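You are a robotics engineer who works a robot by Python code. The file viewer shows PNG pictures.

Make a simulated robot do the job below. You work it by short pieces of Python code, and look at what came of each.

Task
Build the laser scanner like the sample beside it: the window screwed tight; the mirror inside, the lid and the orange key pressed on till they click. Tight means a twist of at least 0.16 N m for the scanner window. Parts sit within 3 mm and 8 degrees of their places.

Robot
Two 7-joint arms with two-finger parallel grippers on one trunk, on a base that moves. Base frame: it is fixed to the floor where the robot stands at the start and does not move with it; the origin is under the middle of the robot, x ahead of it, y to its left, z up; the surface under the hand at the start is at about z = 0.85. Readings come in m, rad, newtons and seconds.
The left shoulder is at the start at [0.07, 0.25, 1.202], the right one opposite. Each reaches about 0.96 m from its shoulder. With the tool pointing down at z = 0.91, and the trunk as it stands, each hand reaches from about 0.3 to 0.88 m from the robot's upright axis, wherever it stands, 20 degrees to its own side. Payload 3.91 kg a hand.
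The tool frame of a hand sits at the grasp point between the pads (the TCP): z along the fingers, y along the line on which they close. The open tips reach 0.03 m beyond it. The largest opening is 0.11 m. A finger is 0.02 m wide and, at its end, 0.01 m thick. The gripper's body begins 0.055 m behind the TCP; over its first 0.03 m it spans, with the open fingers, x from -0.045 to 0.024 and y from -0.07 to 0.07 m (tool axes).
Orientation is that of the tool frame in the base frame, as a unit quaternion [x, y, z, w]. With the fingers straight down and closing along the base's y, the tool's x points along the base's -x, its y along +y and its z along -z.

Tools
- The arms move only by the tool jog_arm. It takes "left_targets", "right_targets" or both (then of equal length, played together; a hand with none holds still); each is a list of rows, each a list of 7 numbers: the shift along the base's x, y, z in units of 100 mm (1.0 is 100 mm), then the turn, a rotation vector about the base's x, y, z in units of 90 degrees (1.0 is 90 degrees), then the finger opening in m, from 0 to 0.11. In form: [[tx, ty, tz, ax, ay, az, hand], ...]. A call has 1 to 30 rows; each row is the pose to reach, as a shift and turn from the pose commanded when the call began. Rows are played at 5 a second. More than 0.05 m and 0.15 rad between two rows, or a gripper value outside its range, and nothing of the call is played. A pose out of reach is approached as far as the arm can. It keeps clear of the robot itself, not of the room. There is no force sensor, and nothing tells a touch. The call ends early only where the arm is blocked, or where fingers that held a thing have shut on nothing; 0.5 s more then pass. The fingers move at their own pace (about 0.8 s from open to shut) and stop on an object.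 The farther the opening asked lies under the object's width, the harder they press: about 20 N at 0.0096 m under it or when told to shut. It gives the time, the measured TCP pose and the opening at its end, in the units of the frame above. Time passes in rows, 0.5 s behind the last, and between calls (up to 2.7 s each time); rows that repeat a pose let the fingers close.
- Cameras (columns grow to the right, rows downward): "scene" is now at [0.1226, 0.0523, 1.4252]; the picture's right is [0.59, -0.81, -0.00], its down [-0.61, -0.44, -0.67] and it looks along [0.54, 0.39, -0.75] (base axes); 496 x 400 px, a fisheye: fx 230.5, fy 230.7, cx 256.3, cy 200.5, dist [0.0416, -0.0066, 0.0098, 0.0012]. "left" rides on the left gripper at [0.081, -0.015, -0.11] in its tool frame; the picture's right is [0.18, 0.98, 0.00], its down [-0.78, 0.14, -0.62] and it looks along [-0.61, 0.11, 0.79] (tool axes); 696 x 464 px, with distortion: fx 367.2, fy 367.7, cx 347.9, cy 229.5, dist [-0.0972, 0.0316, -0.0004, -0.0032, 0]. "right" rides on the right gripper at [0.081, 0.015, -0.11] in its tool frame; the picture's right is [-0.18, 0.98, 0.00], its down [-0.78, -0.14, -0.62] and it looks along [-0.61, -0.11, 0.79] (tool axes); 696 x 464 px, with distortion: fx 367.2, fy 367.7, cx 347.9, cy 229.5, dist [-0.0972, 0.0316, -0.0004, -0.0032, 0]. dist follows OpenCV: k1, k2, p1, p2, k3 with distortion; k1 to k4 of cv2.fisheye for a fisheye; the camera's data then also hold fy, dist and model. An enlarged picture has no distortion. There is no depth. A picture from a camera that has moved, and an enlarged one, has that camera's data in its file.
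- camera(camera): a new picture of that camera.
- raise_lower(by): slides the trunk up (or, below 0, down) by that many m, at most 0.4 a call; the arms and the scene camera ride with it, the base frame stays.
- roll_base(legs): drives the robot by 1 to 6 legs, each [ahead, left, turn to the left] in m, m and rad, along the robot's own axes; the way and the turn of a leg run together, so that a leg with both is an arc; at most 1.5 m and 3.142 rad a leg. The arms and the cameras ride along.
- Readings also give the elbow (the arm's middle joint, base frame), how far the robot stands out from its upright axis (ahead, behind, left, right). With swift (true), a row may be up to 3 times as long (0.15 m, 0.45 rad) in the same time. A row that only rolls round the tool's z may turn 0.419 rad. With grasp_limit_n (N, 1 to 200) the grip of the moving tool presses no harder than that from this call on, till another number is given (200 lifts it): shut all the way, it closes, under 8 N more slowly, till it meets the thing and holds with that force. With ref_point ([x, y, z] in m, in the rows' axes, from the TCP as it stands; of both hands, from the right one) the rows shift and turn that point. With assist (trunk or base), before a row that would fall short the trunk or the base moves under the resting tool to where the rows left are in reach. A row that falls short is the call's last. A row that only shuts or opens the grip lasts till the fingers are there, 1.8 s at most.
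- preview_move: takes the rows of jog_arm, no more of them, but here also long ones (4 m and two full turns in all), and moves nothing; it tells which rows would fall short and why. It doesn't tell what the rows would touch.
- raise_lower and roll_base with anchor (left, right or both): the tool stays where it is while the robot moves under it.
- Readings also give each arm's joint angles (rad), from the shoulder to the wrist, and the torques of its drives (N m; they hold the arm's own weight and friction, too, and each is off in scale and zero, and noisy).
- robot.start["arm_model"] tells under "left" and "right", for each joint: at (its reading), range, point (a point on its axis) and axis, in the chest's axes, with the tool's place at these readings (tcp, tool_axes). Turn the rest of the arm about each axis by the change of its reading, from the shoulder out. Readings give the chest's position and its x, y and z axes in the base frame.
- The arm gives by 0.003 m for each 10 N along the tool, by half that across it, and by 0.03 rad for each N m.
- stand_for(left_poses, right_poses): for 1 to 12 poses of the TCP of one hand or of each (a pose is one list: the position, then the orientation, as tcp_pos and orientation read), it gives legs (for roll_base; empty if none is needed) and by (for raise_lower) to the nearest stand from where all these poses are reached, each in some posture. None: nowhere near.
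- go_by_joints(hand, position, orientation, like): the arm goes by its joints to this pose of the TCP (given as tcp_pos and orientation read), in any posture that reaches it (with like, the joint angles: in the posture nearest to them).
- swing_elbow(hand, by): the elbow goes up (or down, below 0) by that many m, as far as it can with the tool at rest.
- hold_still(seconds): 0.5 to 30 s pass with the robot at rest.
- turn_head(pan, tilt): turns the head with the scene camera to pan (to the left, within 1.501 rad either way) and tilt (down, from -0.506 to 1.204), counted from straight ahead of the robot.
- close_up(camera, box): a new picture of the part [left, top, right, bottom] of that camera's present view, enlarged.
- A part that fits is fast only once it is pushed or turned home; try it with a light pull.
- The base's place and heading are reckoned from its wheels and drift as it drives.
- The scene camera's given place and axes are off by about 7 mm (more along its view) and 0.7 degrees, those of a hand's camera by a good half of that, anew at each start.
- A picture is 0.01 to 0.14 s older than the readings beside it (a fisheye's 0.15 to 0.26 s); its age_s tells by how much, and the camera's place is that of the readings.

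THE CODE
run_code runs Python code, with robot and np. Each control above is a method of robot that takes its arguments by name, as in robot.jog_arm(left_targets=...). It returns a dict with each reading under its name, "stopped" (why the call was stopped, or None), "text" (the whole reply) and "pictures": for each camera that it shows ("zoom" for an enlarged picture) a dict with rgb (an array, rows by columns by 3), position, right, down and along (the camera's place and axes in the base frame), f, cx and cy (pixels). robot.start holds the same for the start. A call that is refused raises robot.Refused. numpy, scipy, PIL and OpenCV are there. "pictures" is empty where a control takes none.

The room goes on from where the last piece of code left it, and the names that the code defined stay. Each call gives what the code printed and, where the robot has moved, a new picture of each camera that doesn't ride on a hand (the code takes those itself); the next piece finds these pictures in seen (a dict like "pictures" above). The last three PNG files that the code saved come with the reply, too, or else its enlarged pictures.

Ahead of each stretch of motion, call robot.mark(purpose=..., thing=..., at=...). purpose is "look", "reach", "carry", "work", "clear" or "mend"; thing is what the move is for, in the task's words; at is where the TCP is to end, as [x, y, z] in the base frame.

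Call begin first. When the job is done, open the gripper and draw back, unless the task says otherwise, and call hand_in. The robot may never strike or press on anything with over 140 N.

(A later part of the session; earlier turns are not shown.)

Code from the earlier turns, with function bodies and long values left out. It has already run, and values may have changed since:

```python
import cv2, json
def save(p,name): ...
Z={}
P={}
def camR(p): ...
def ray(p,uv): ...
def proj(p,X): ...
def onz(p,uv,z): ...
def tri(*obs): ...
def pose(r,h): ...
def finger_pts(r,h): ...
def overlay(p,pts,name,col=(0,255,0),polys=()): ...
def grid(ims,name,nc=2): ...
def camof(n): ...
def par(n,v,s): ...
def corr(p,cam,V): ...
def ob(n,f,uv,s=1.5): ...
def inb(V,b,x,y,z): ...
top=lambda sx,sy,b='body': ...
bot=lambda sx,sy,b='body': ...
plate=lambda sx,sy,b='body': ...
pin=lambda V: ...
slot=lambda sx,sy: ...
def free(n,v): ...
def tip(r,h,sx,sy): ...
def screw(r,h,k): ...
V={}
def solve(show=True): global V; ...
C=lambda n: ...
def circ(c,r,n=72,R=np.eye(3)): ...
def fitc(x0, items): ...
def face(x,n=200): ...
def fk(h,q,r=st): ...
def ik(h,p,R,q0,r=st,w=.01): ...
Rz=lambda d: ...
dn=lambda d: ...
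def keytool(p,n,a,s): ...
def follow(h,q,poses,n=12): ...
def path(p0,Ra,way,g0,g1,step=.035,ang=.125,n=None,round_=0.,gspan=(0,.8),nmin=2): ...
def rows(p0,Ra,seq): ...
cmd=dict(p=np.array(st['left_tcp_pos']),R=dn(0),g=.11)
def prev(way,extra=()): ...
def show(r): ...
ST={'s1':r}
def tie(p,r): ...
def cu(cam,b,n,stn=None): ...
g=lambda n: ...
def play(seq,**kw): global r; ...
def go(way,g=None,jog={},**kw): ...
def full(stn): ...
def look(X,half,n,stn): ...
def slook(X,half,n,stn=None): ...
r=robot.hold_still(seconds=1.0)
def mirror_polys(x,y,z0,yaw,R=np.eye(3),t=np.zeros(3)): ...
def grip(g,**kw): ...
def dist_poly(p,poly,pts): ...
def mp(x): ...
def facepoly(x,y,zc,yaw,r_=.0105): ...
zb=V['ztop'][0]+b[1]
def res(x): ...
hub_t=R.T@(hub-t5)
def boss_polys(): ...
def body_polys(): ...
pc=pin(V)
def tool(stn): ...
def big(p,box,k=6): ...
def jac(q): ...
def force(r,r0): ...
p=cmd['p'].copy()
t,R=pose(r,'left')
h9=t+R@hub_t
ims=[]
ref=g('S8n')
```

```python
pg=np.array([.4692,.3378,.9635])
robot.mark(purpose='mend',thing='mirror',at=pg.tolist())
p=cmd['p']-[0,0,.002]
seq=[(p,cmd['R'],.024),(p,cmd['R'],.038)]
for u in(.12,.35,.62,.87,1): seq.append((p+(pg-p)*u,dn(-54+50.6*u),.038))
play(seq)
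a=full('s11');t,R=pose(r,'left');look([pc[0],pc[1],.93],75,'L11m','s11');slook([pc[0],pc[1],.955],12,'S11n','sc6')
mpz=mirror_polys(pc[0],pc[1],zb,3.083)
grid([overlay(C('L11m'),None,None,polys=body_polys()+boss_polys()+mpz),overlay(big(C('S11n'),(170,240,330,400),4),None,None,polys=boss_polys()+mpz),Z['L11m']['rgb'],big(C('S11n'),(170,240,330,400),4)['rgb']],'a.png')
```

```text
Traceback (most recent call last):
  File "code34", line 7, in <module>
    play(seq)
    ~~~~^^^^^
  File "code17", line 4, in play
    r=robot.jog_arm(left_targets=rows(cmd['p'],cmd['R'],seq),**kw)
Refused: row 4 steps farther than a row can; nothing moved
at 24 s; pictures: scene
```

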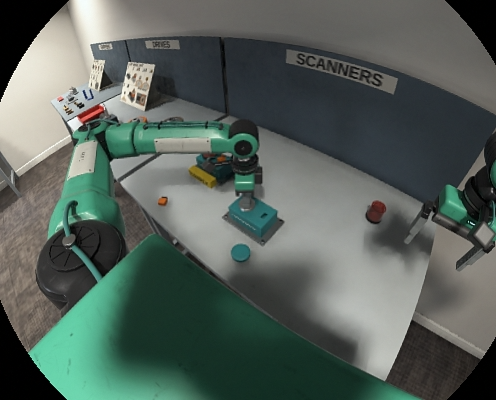

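```python
seq=[(p,cmd['R'],.024),(p,cmd['R'],.038)]+path(p,cmd['R'],[(pg,dn(-3.4))],.038,.038)
play(seq)
a=full('s11');t,R=pose(r,'left');look([pc[0],pc[1],.93],75,'L11m','s11');slook([pc[0],pc[1],.955],12,'S11n','sc6')
mpz=mirror_polys(pc[0],pc[1],zb,3.083)
grid([overlay(C('L11m'),None,None,polys=body_polys()+boss_polys()+mpz),overlay(big(C('S11n'),(170,240,330,400),4),None,None,polys=boss_polys()+mpz),Z['L11m']['rgb'],big(C('S11n'),(170,240,330,400),4)['rgb']],'a.png')
```

```text
t 26.4 stopped None | p [0.4673, 0.3378, 0.9635] q [0.029, 1.0, 0.0, 0.0] gap 0.0379
  joints [1.382, 1.218, -1.487, 2.138, 1.463, -1.525, 0.86] tau [13.1, 2.97, 9.69, 0.65, 0.24, -0.02, -0.07] chest [0.0047, 0.0014, 1.2024]
  err mm [-1.9  0.   0. ] rot [0.     0.     0.0014]
  cam in tool [ 0.0802 -0.0126 -0.1099] [ 0.0008 -0.0002  0.0003]
at 26 s; pictures: scene, a.png
```

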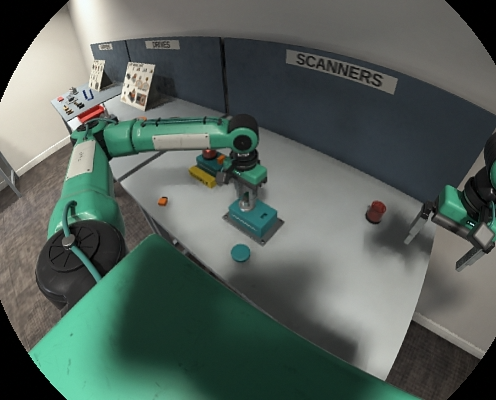

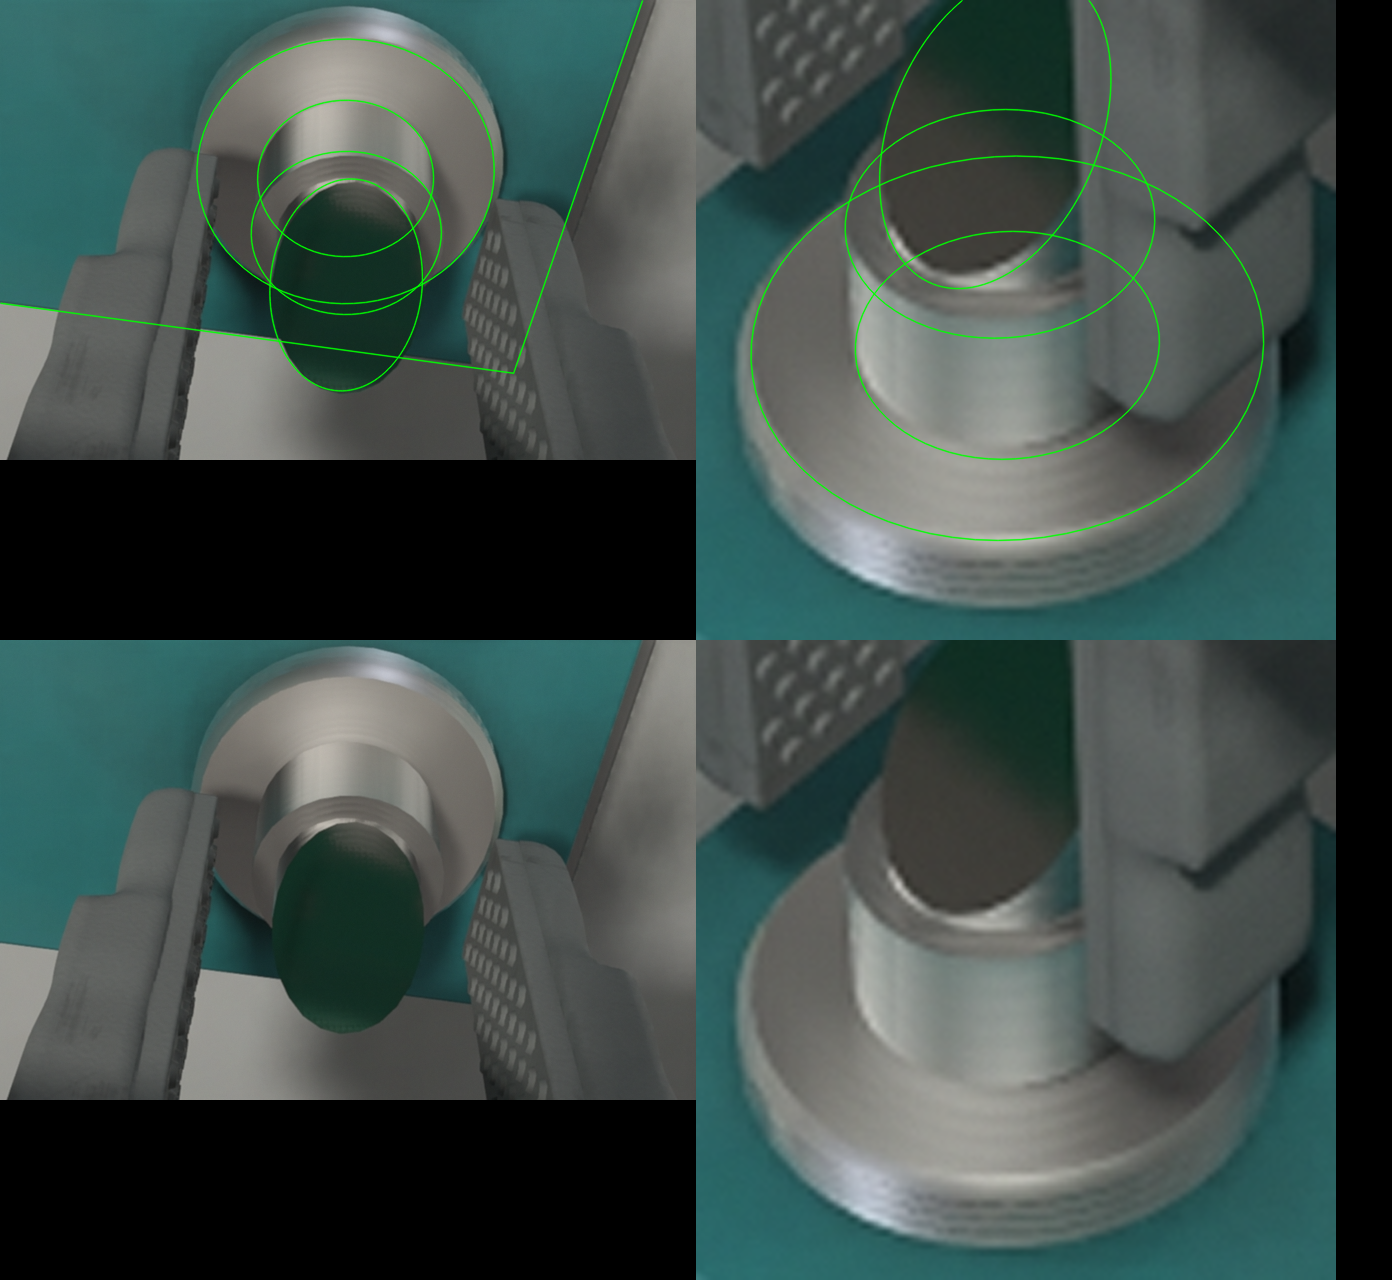

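```python
bp=big(C('S11n'),(170,240,330,400),4)
print('boss',fitc([zb],[(bp,[(310,541),(200,527),(420,521)],lambda x:(pc[0],pc[1],x[0],.0236))]))
print('bottom',fitc([zb],[(bp,[(310,447),(230,433),(380,434)],lambda x:(pc[0],pc[1],x[0],.014))]))
print('shoulder',fitc([zb+.017],[(bp,[(310,315),(230,302),(380,298)],lambda x:(pc[0],pc[1],x[0],.014))]))
c=C('L11m')
print(fitc([*pc[:2],zb,zb+.017],[(c,[(345,37),(260,60),(430,62),(207,130),(487,135)],lambda x:(x[0],x[1],zb,.0236)),(c,[(345,101),(295,115),(400,118)],lambda x:(x[0],x[1],x[2],.014)),(c,[(347,156),(290,172),(405,173),(253,238),(443,240)],lambda x:(x[0],x[1],x[3],.014))]))
print('tip px',proj(bp,finger_pts(r,'left')).round(0))
```

```text
boss (array([0.9143]), np.float64(0.08993794107075193))
bottom (array([0.9161]), np.float64(0.07312000041080878))
shoulder (array([0.9342]), np.float64(0.12133936558162324))
(array([0.4688, 0.338 , 0.9152, 0.9328]), np.float64(0.19300118689799686))
tip px [[526. 247.]
 [382. 379.]
 [613. 299.]
 [470. 432.]
 [206.  58.]
 [ 62. 183.]
 [125.   9.]
 [-21. 133.]]
at 26 s; pictures: none, as the robot has not moved
```

```python
p=cmd['p']+[.001,0,.002]
play([(p,cmd['R'],.032),(p,cmd['R'],0.0)]);rg_=r;pgrip=p.copy()
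play([(p+[0,0,d],cmd['R'],0) for d in(.004,.010,.016,.019,.020)])
print('force',force(r,ST['s11']))
a=full('s12');t,R=pose(r,'left');look([pc[0],pc[1],.935],80,'L12m','s12');slook([pc[0],pc[1],.955],12,'S12n','sc6')
mpz=mirror_polys(pc[0],pc[1],zb+.0215,3.083)
grid([overlay(C('L12m'),None,None,polys=body_polys()+boss_polys()+mpz),overlay(big(C('S12n'),(170,230,330,390),4),None,None,polys=boss_polys()+mpz),Z['L12m']['rgb'],big(C('S12n'),(170,230,330,390),4)['rgb']],'a.png')
```

```text
t 27.1 stopped None | p [0.47, 0.3374, 0.9653] q [0.029, 1.0, -0.001, -0.002] gap 0.0197
  joints [1.384, 1.215, -1.484, 2.131, 1.47, -1.531, 0.857] tau [14.86, 2.19, 10.07, 0.27, -0.02, 0.18, -0.14] chest [0.0045, 0.0015, 1.2024]
  err mm [-0.2 -0.4 -0.2] rot [-0.0019  0.0041  0.0014]
t 28.4 stopped None | p [0.4698, 0.3379, 0.9867] q [0.029, 1.0, -0.001, -0.001] gap 0.0196
  joints [1.412, 1.22, -1.457, 2.14, 1.504, -1.569, 0.859] tau [13.96, 2.72, 9.75, 0.47, 0.3, -0.11, -0.1] chest [0.0048, 0.0015, 1.2024]
  err mm [-0.4  0.1  1.2] rot [-0.0019  0.0021  0.0014]
force [-0.3  0.2  1.1]
  cam in tool [ 0.0811 -0.0137 -0.11  ] [-0.0005  0.0008 -0.0007]
at 28 s; pictures: scene, a.png
```

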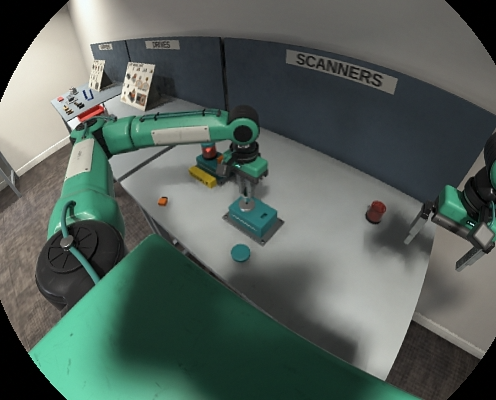

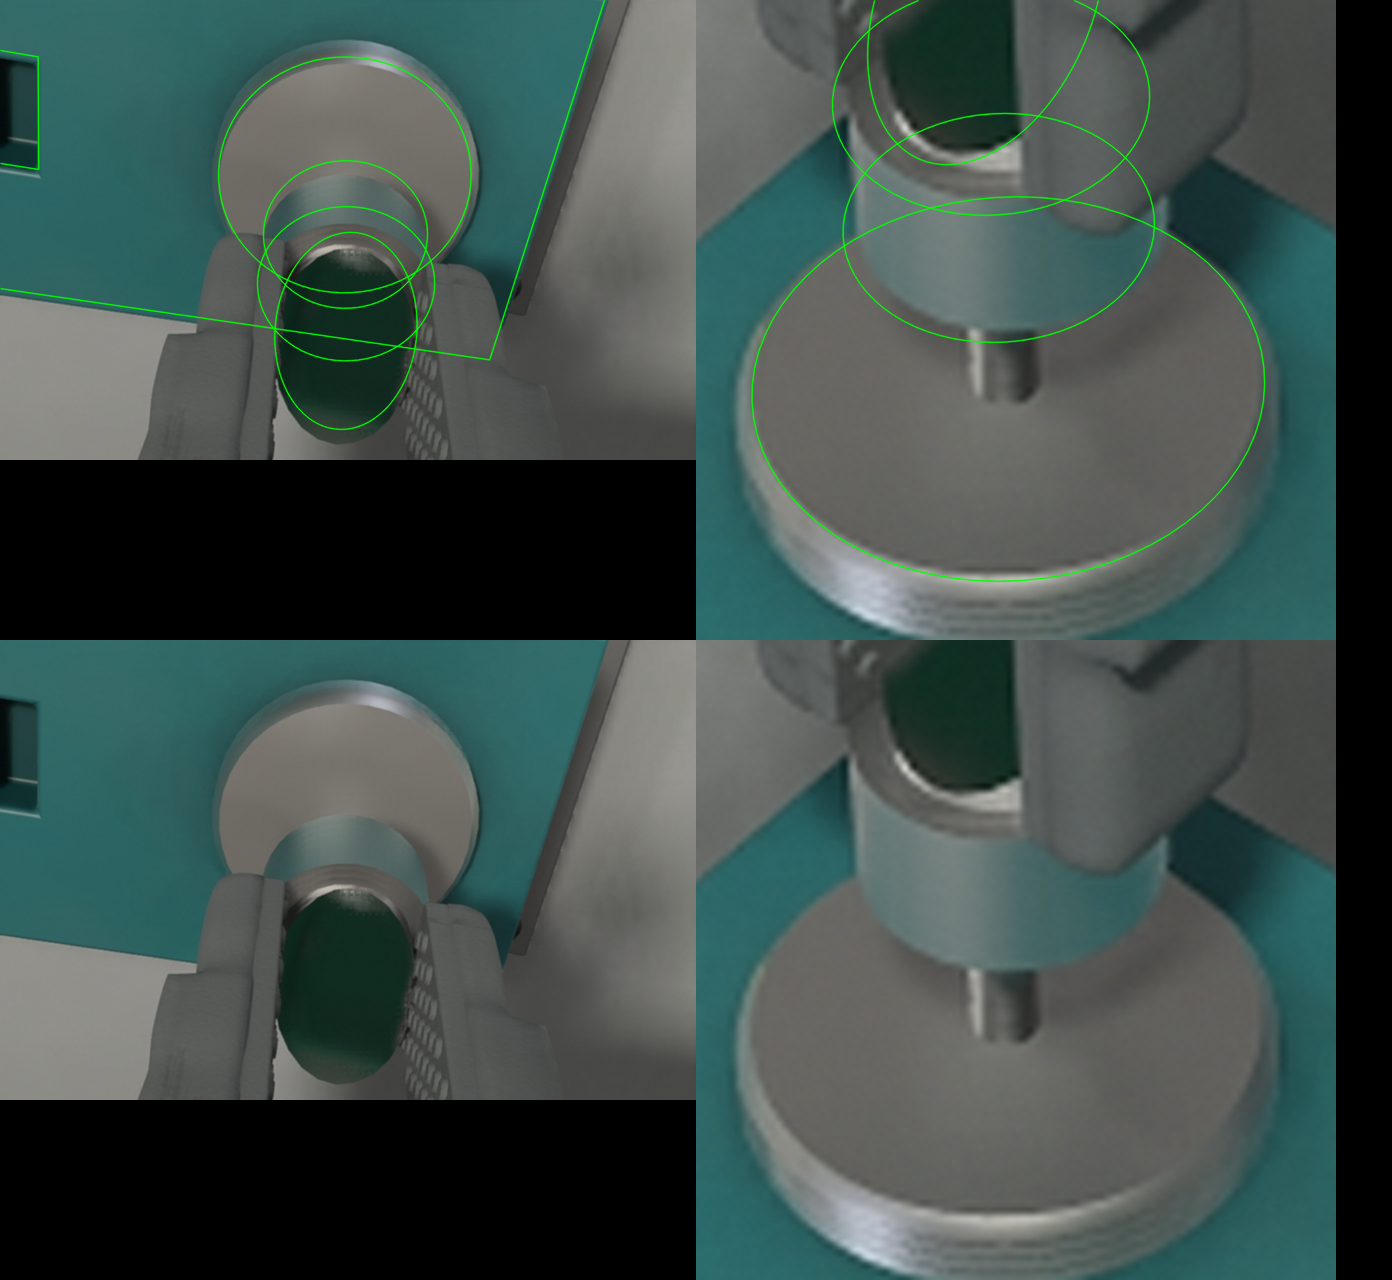

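```python
p=pgrip+[-.001,.0003,0]
robot.mark(purpose='work',thing='mirror',at=[p[0],p[1],.962])
play([(p+[0,0,d],cmd['R'],0) for d in(.017,.0145,.012,.009,.005,.002,0)]);f_=force(r,ST['s12']);print('force',f_)
if r['left_tcp_pos'][2]<p[2]+.003 and f_[2]>-7:
    play([(p-[0,0,d],cmd['R'],0) for d in(.003,.006,.009,.012,.015,.017)]);print('force',force(r,ST['s12']))
def chk(k):
    full('s%d'%k);look([pc[0],pc[1],.935],80,'L%dm'%k,'s%d'%k);slook([pc[0],pc[1],.955],12,'S%dn'%k,'sc6')
def strip(ns,box=(200,250,300,385),k=4.5):
    ims=[]
    for n in ns:
        sh,_=cv2.phaseCorrelate(ref[390:496,30:460].copy(),g(n)[390:496,30:460].copy())
        im=cv2.warpAffine(Z[n]['rgb'],np.float32([[1,0,-sh[0]],[0,1,-sh[1]]]),(496,496),flags=cv2.INTER_CUBIC)
        im=cv2.resize(im[box[1]:box[3],box[0]:box[2]],None,fx=k,fy=k,interpolation=cv2.INTER_CUBIC);im=np.clip(im.astype(float)*1.5-10,0,255).astype(np.uint8)
        for y in range(0,im.shape[0],50): im[y,::6]=255
        ims.append(im)
    return ims
chk(13);grid(strip(['S11n','S13n']),'a.png');save(Z['L13m'],'b.png')
```

```text
t 30.2 stopped None | p [0.4687, 0.3382, 0.9656] q [0.03, 1.0, -0.001, -0.001] gap 0.0196
  joints [1.375, 1.218, -1.473, 2.136, 1.468, -1.532, 0.859] tau [13.06, 3.1, 9.52, 0.64, 0.11, 0.02, -0.13] chest [0.0048, 0.0014, 1.2024]
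  err mm [-0.5  0.1  0.1] rot [-0.0019  0.0021 -0.0006]
force [ 0.8 -0.  -1.7]
t 31.6 stopped None | p [0.4682, 0.3382, 0.9628] q [0.03, 1.0, 0.001, 0.001] gap 0.02
  joints [1.363, 1.213, -1.473, 2.126, 1.456, -1.525, 0.852] tau [1.43, 0.22, -0.15, -1.83, -0.57, 1.44, -0.13] chest [-0.0001, -0.0007, 1.2015]
  err mm [-1.   0.1 14.3] rot [ 0.0019 -0.0021 -0.0006]
force [  8.4  -3.7 -35.3]
  cam in tool [ 0.0803 -0.0131 -0.1099] [ 0.0002 -0.0007 -0.0026]
at 32 s; pictures: scene, a.png, b.png
```

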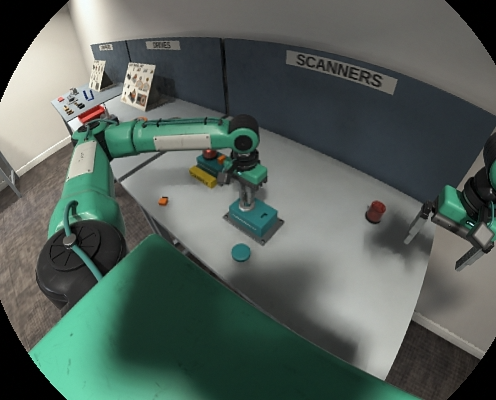

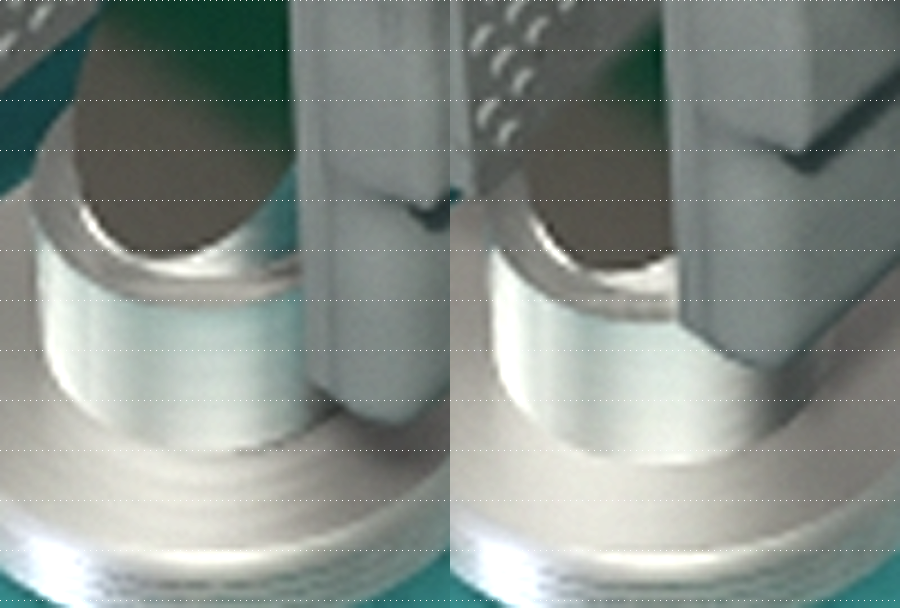

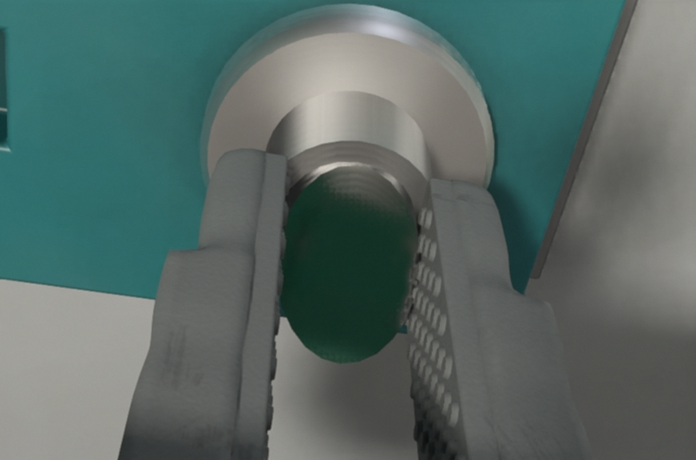

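```python
p=cmd['p'].copy()
robot.mark(purpose='work',thing='mirror',at=[p[0],p[1],.966])
play([(np.array([p[0],p[1],z]),cmd['R'],0) for z in(.954,.960,.964,.966)]);print('force',force(r,ST['s12']))
chk(14);grid(strip(['S11n','S13n','S14n']),'a.png',3);save(Z['L14m'],'b.png')
```

```text
t 32.6 stopped None | p [0.4683, 0.3382, 0.9629] q [0.031, 1.0, 0.0, -0.001] gap 0.02
  joints [1.393, 1.216, -1.501, 2.135, 1.466, -1.522, 0.859] tau [15.66, 3.86, 11.95, 0.87, 0.12, -0.01, -0.12] chest [0.005, 0.0014, 1.2014]
  err mm [-0.9  0.1 -3.1] rot [ 0.0001  0.002  -0.0026]
force [0.6 0.3 5.4]
  cam in tool [ 0.0797 -0.0141 -0.1105] [-0.0003  0.0014 -0.0038]
at 33 s; pictures: scene, a.png, b.png
```

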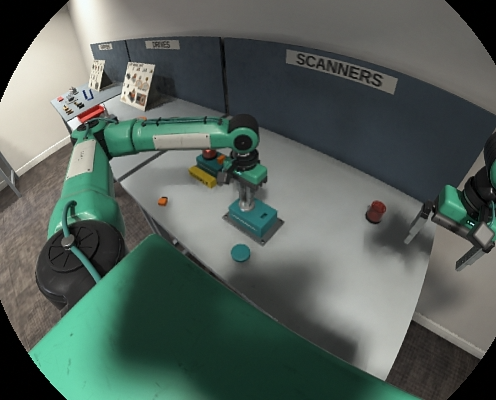

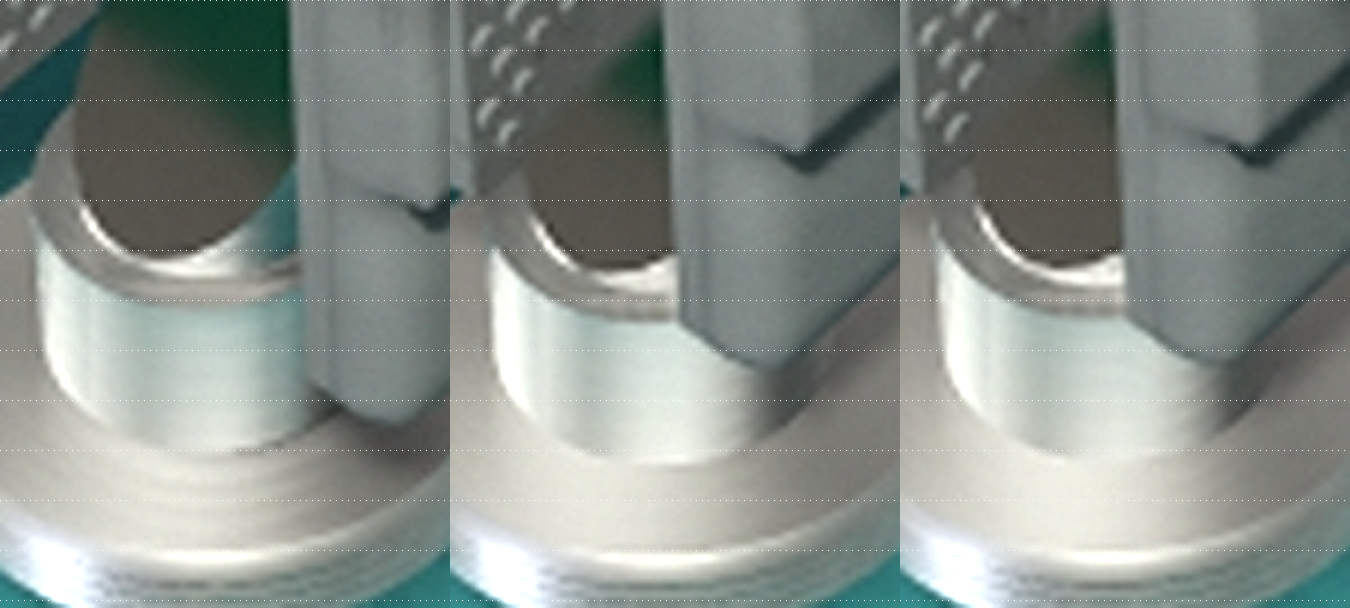

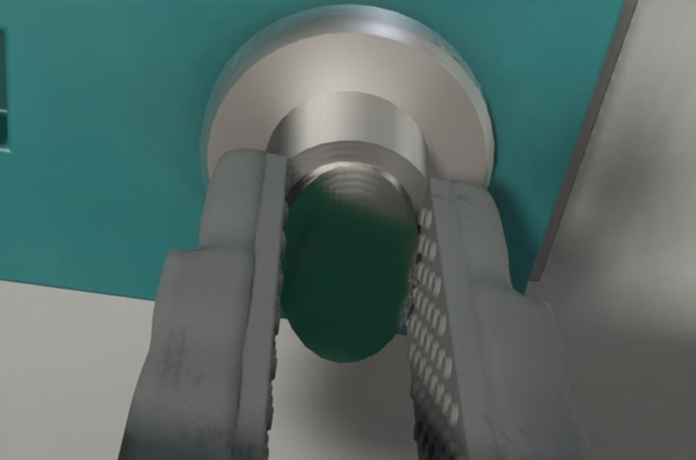

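```python
wx=np.array([.7075,-.0116])
p=np.array([cmd['p'][0],cmd['p'][1],.9635])
robot.mark(purpose='clear',thing='mirror',at=p.tolist())
play([(p,cmd['R'],.04)])
robot.mark(purpose='reach',thing='window',at=[*wx.tolist(),.898])
go([(p+[0,0,.05],dn(-2)),([.68,.03,1.0],dn(50)),([*wx,.948],dn(55))],g=.08,round_=1.3,gspan=(0,.6))
a=full('s15');look([*wx,.885],85,'L15w','s15');slook([*wx,.89],20,'S15w')
def win_polys(x,y,z0): return [circ([x,y,z0+.054],.026),circ([x,y,z0+.054],.022),circ([x,y,z0],.0303)]
grid([a]+[overlay(C(n),None,None,polys=win_polys(*wx,.85)) for n in('L15w','S15w')]+[Z['L15w']['rgb']],'a.png')
slook([pc[0],pc[1],.955],12,'S15n','sc6');grid([Z['S15n']['rgb'],overlay(big(C('S15n'),(170,220,330,380),4),None,None,polys=boss_polys()+mirror_polys(pc[0],pc[1],zb,3.083))],'b.png')
```

```text
t 33.5 stopped None | p [0.4683, 0.3384, 0.9623] q [0.031, 1.0, 0.0, -0.001] gap 0.04
  joints [1.389, 1.216, -1.501, 2.133, 1.464, -1.52, 0.859] tau [13.21, 2.45, 9.46, 0.7, 0.19, -0.02, -0.12] chest [0.0049, 0.0013, 1.2018]
  err mm [-0.9  0.3 -1.2] rot [ 0.0001  0.002  -0.0026]
t 37.9 stopped None | p [0.7072, -0.0092, 0.947] q [-0.461, 0.887, 0.002, 0.0] gap 0.0806
  joints [1.447, 0.115, -1.518, 1.052, 1.442, -1.545, 1.894] tau [26.36, -0.83, 9.5, 0.89, 0.27, -0.1, -0.13] chest [0.0056, -0.0012, 1.2002]
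  err mm [-0.3  2.4 -1. ] rot [ 0.0035  0.0018 -0.0013]
  cam in tool [ 0.0798 -0.0135 -0.1103] [-0.0004 -0.0006 -0.0012]
at 38 s; pictures: scene, a.png, b.png
```

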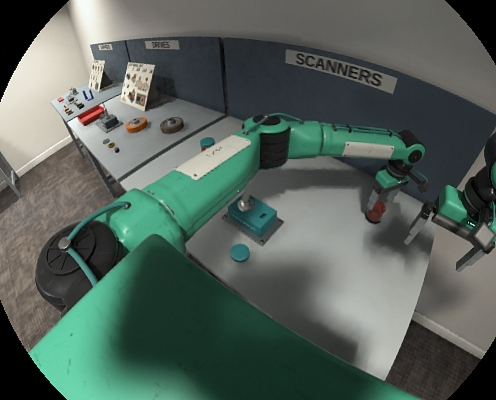

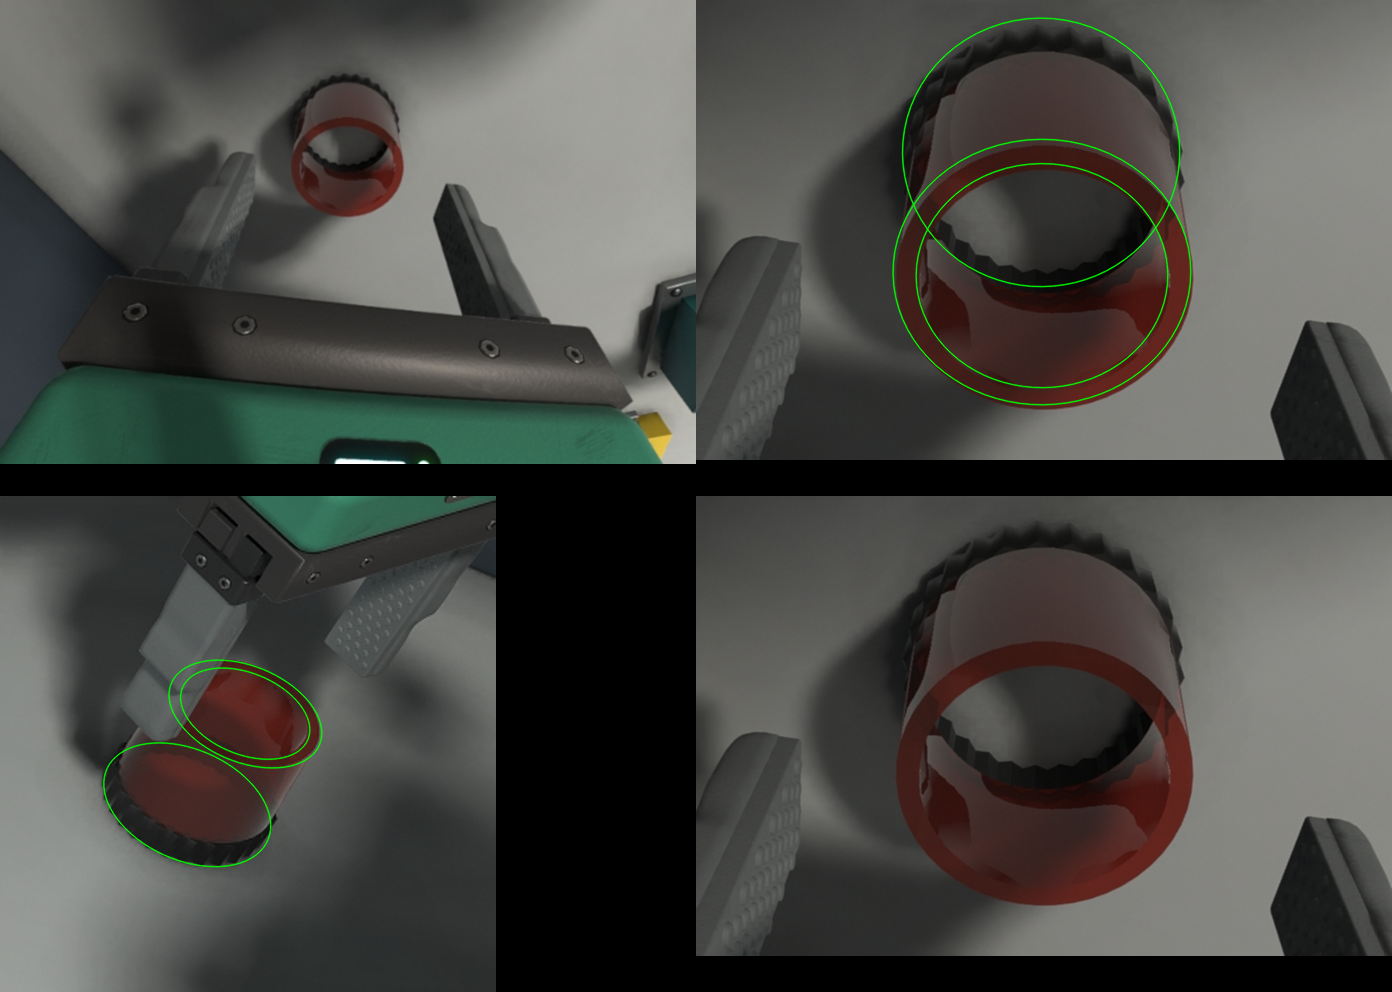

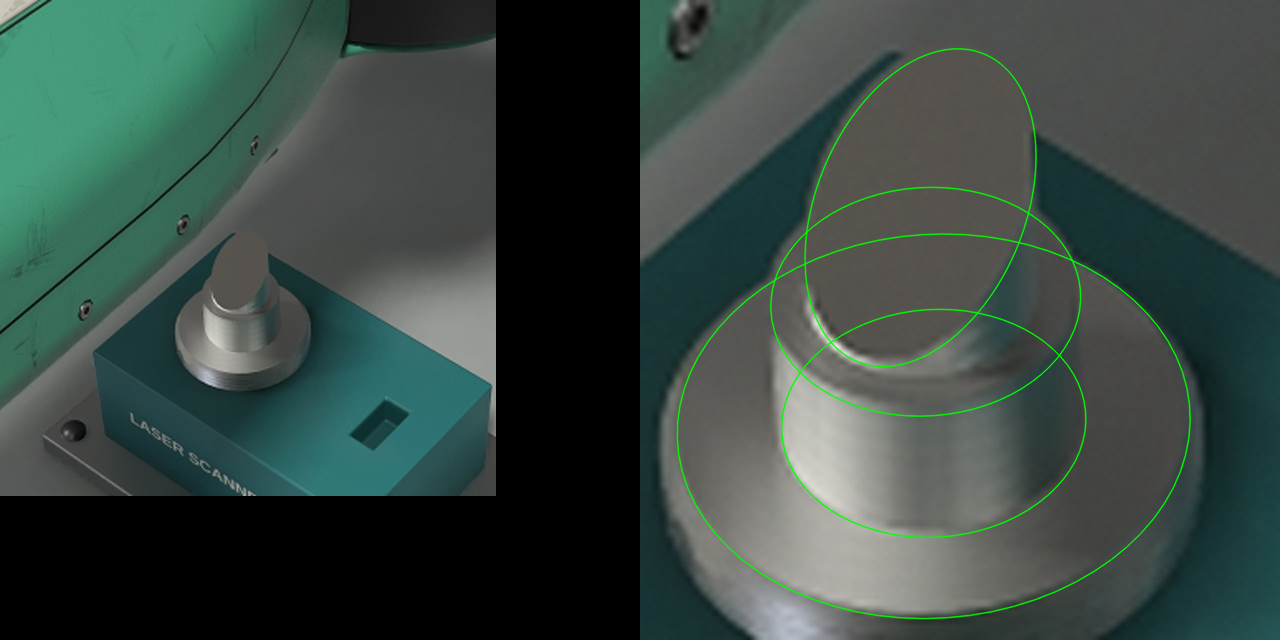

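```python
c=C('L15w')
w2,e=fitc([*wx,.904,.026,.022],[(c,[(201,278),(347,146),(497,278),(348,410),(243,185),(452,185)],lambda x:(x[0],x[1],x[2],x[3])),(c,[(347,170),(223,278),(474,278)],lambda x:(x[0],x[1],x[2],x[4])),
 (C('Rwindow'),[(208,320),(225,270),(270,235),(330,224),(400,242),(445,280),(464,330),(445,382),(400,412),(345,422),(280,408),(230,370)],lambda x:(x[0],x[1],x[2],x[3])),
 (C('Swindow'),[(196,180),(210,156),(245,149),(290,159),(330,187),(348,222),(335,248),(300,256),(255,246),(215,217)],lambda x:(x[0],x[1],x[2],x[3]))]);print(w2,e)
go([([w2[0]+.0003,w2[1]-.001,.897],dn(55))],step=.02)
a=full('s16');slook([*wx,.89],20,'S16w');grid([a,Z['S16w']['rgb']],'a.png')
```

```text
[ 0.7072 -0.0112  0.905   0.0258  0.0218] 0.49220421983093776
t 39.3 stopped None | p [0.7085, -0.0132, 0.8978] q [-0.461, 0.887, 0.003, 0.0] gap 0.0806
  joints [1.379, 0.094, -1.532, 1.002, 1.395, -1.485, 1.871] tau [26.39, -1.11, 8.86, 1.56, 0.19, -0.04, -0.11] chest [0.0057, -0.0014, 1.2002]
  err mm [ 1.  -1.   0.8] rot [ 0.0053  0.0028 -0.0013]
  cam in tool [ 0.0785 -0.0128 -0.1096] [ 0.0018  0.0034 -0.0001]
at 39 s; pictures: scene, a.png
```

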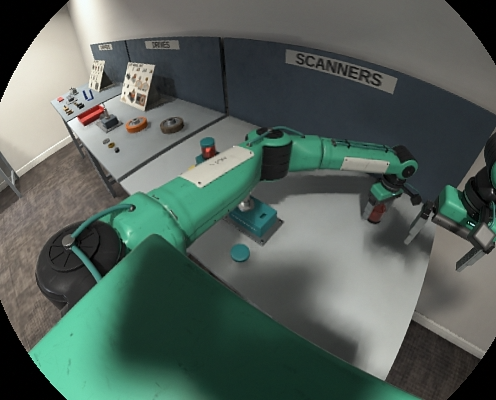

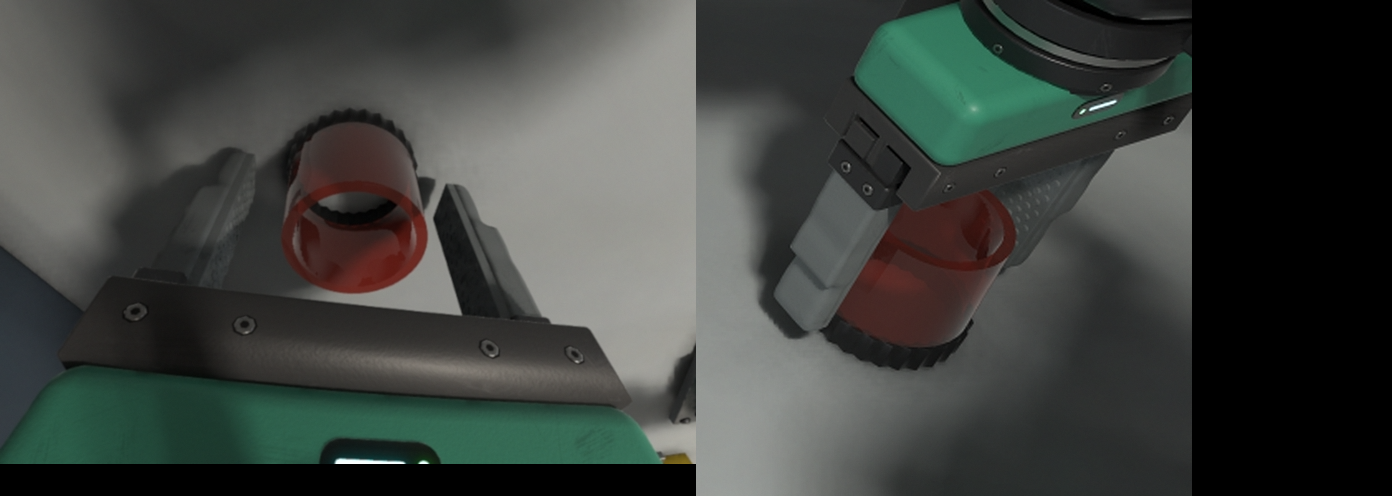

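```python
c=corr(P['s16'],'left',V);t,R=pose(r,'left')
w3,e=fitc([*wx,.904],[(c,[(282,240),(355,180),(428,236),(354,293)],lambda x:(x[0],x[1],x[2],.0259))]);print(w3,R.T@(w3-t))
d=np.r_[(w3-t)[:2],0]*.7
play([(cmd['p']+d,cmd['R'],.064),(cmd['p']+d,cmd['R'],0.)])
a=full('s17');t,R=pose(r,'left');look(t+R@[0,0,.012],100,'L17w','s17');slook([*wx,.89],20,'S17w')
grid([overlay(C(n),None,None,polys=win_polys(*t[:2],.8505)) for n in('L17w','S17w')]+[Z['L17w']['rgb']],'a.png')
```

```text
[ 0.7069 -0.0128  0.9056] [ 0.0006  0.0016 -0.0078]
t 40.3 stopped None | p [0.7084, -0.0117, 0.8981] q [-0.461, 0.888, 0.0, -0.001] gap 0.0545
  joints [1.377, 0.099, -1.531, 1.014, 1.395, -1.484, 1.874] tau [26.35, -0.33, 8.8, 1.38, 0.12, -0.06, -0.07] chest [0.0056, -0.0015, 1.2002]
  err mm [2.  0.2 1.1] rot [-0.0009  0.0018 -0.0022]
  cam in tool [ 0.0808 -0.0142 -0.1088] [-0.0003 -0.0008 -0.0012]
at 40 s; pictures: scene, a.png
```

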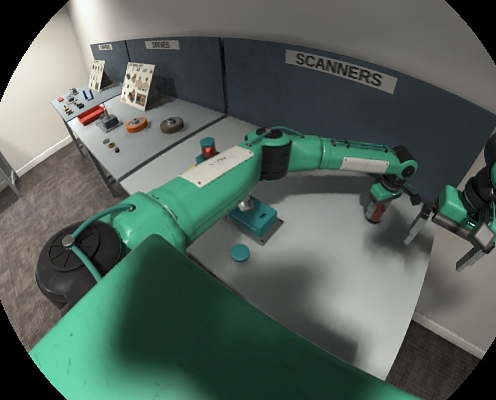

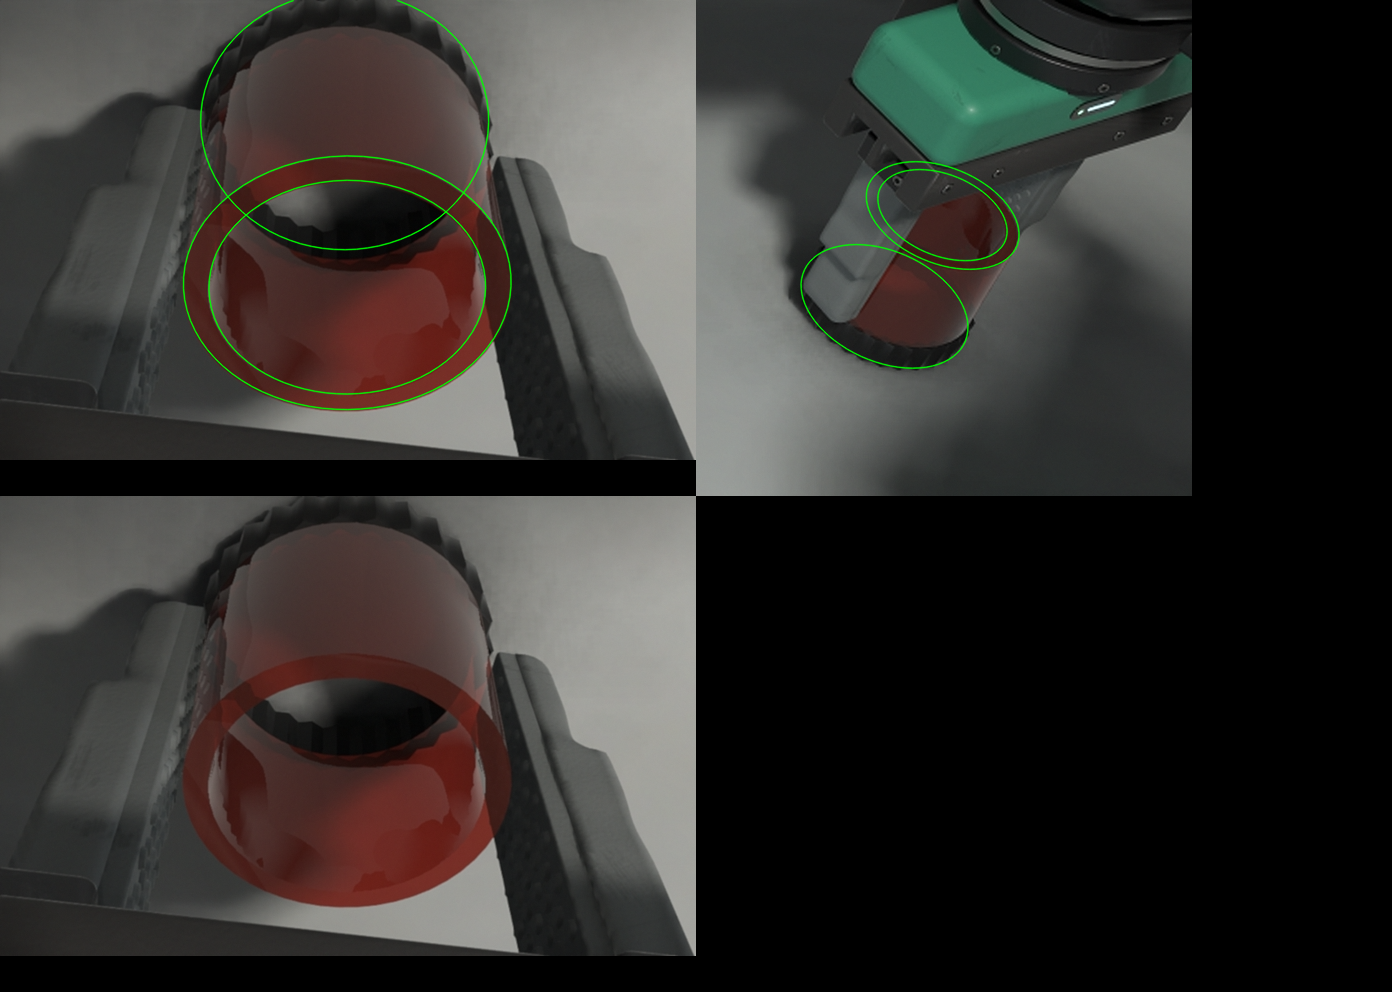

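```python
robot.mark(purpose='carry',thing='window',at=[pc[0],pc[1],.96])
p=cmd['p'].copy()
seq=[(p,cmd['R'],0)]+path(p,cmd['R'],[(p+[0,0,.05],dn(56)),([.52,.265,1.03],dn(100)),([pc[0],pc[1]-.0005,1.022],dn(110))],0,0,round_=1.3)
play(seq)
a=full('s18');t,R=pose(r,'left');look(t+R@[0,0,.012],100,'L18w','s18');slook([pc[0],pc[1],.955],12,'S18n','sc6')
grid([a]+[overlay(C(n),None,None,polys=win_polys(*t[:2],t[2]-.0476)+boss_polys()) for n in('L18w','S18n')]+[Z['L18w']['rgb']],'a.png')
```

```text
t 44.8 stopped None | p [0.4707, 0.3355, 1.0229] q [0.82, -0.573, -0.003, 0.001] gap 0.0545
  joints [1.419, 1.206, -1.363, 2.138, 1.562, -1.658, 2.848] tau [13.71, 2.11, 9.7, 0.3, 0.15, -0.13, -0.05] chest [0.0045, 0.0013, 1.2038]
  err mm [ 1.8 -1.9  0.9] rot [0.0018 0.0061 0.0019]
  cam in tool [ 0.0788 -0.0149 -0.1097] [-0.0001  0.0011  0.0011]
at 45 s; pictures: scene, a.png
```

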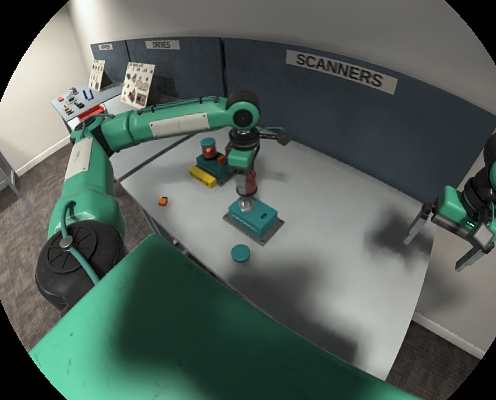

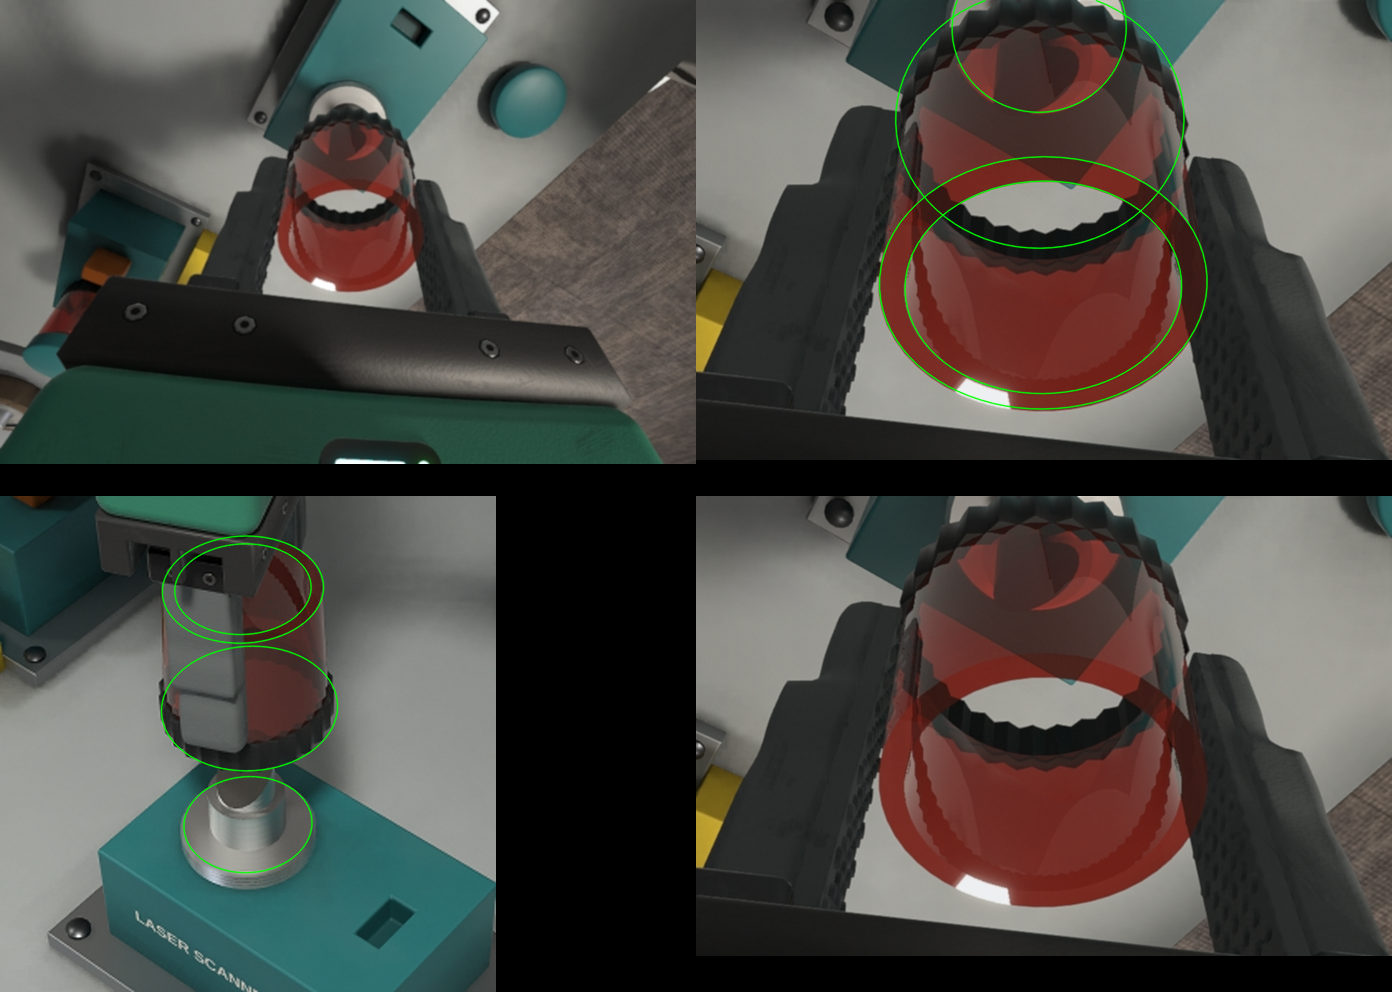

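```python
cu('left',[465,55,595,145],'L18l','s18');cu('left',[370,0,510,90],'L18a','s18')
go([([pc[0]+.0003,pc[1]-.0002,.966],dn(110))],step=.018)
a=full('s19');t,R=pose(r,'left');look(t+R@[0,0,.03],120,'L19w','s19');slook([pc[0],pc[1],.955],12,'S19n','sc6')
print(t-pc)
grid([overlay(C('L19w'),None,None,polys=win_polys(*t[:2],t[2]-.0476)[:2]+body_polys()),overlay(big(C('S19n'),(140,210,360,420),3),None,None,polys=[circ([pc[0],pc[1],t[2]-.0476],.0303),circ([pc[0],pc[1],V['ztop'][0]],.025)]),Z['L18l']['rgb'],overlay(C('L18a'),None,None,polys=body_polys())],'a.png')
```

```text
t 46.1 stopped None | p [0.4684, 0.3366, 0.9651] q [0.82, -0.573, 0.002, -0.001] gap 0.0545
  joints [1.346, 1.215, -1.443, 2.14, 1.456, -1.539, 2.841] tau [13.45, 4.42, 9.62, 0.66, 0.11, 0.03, -0.15] chest [0.0042, 0.0003, 1.2017]
  err mm [-0.8 -1.1 -0.9] rot [-0.0007 -0.0044  0.0019]
  cam in tool [ 0.0793 -0.0156 -0.1104] [-0.002   0.0011 -0.0018]
[-0.0005 -0.0013  0.036 ]
at 46 s; pictures: scene, a.png
```

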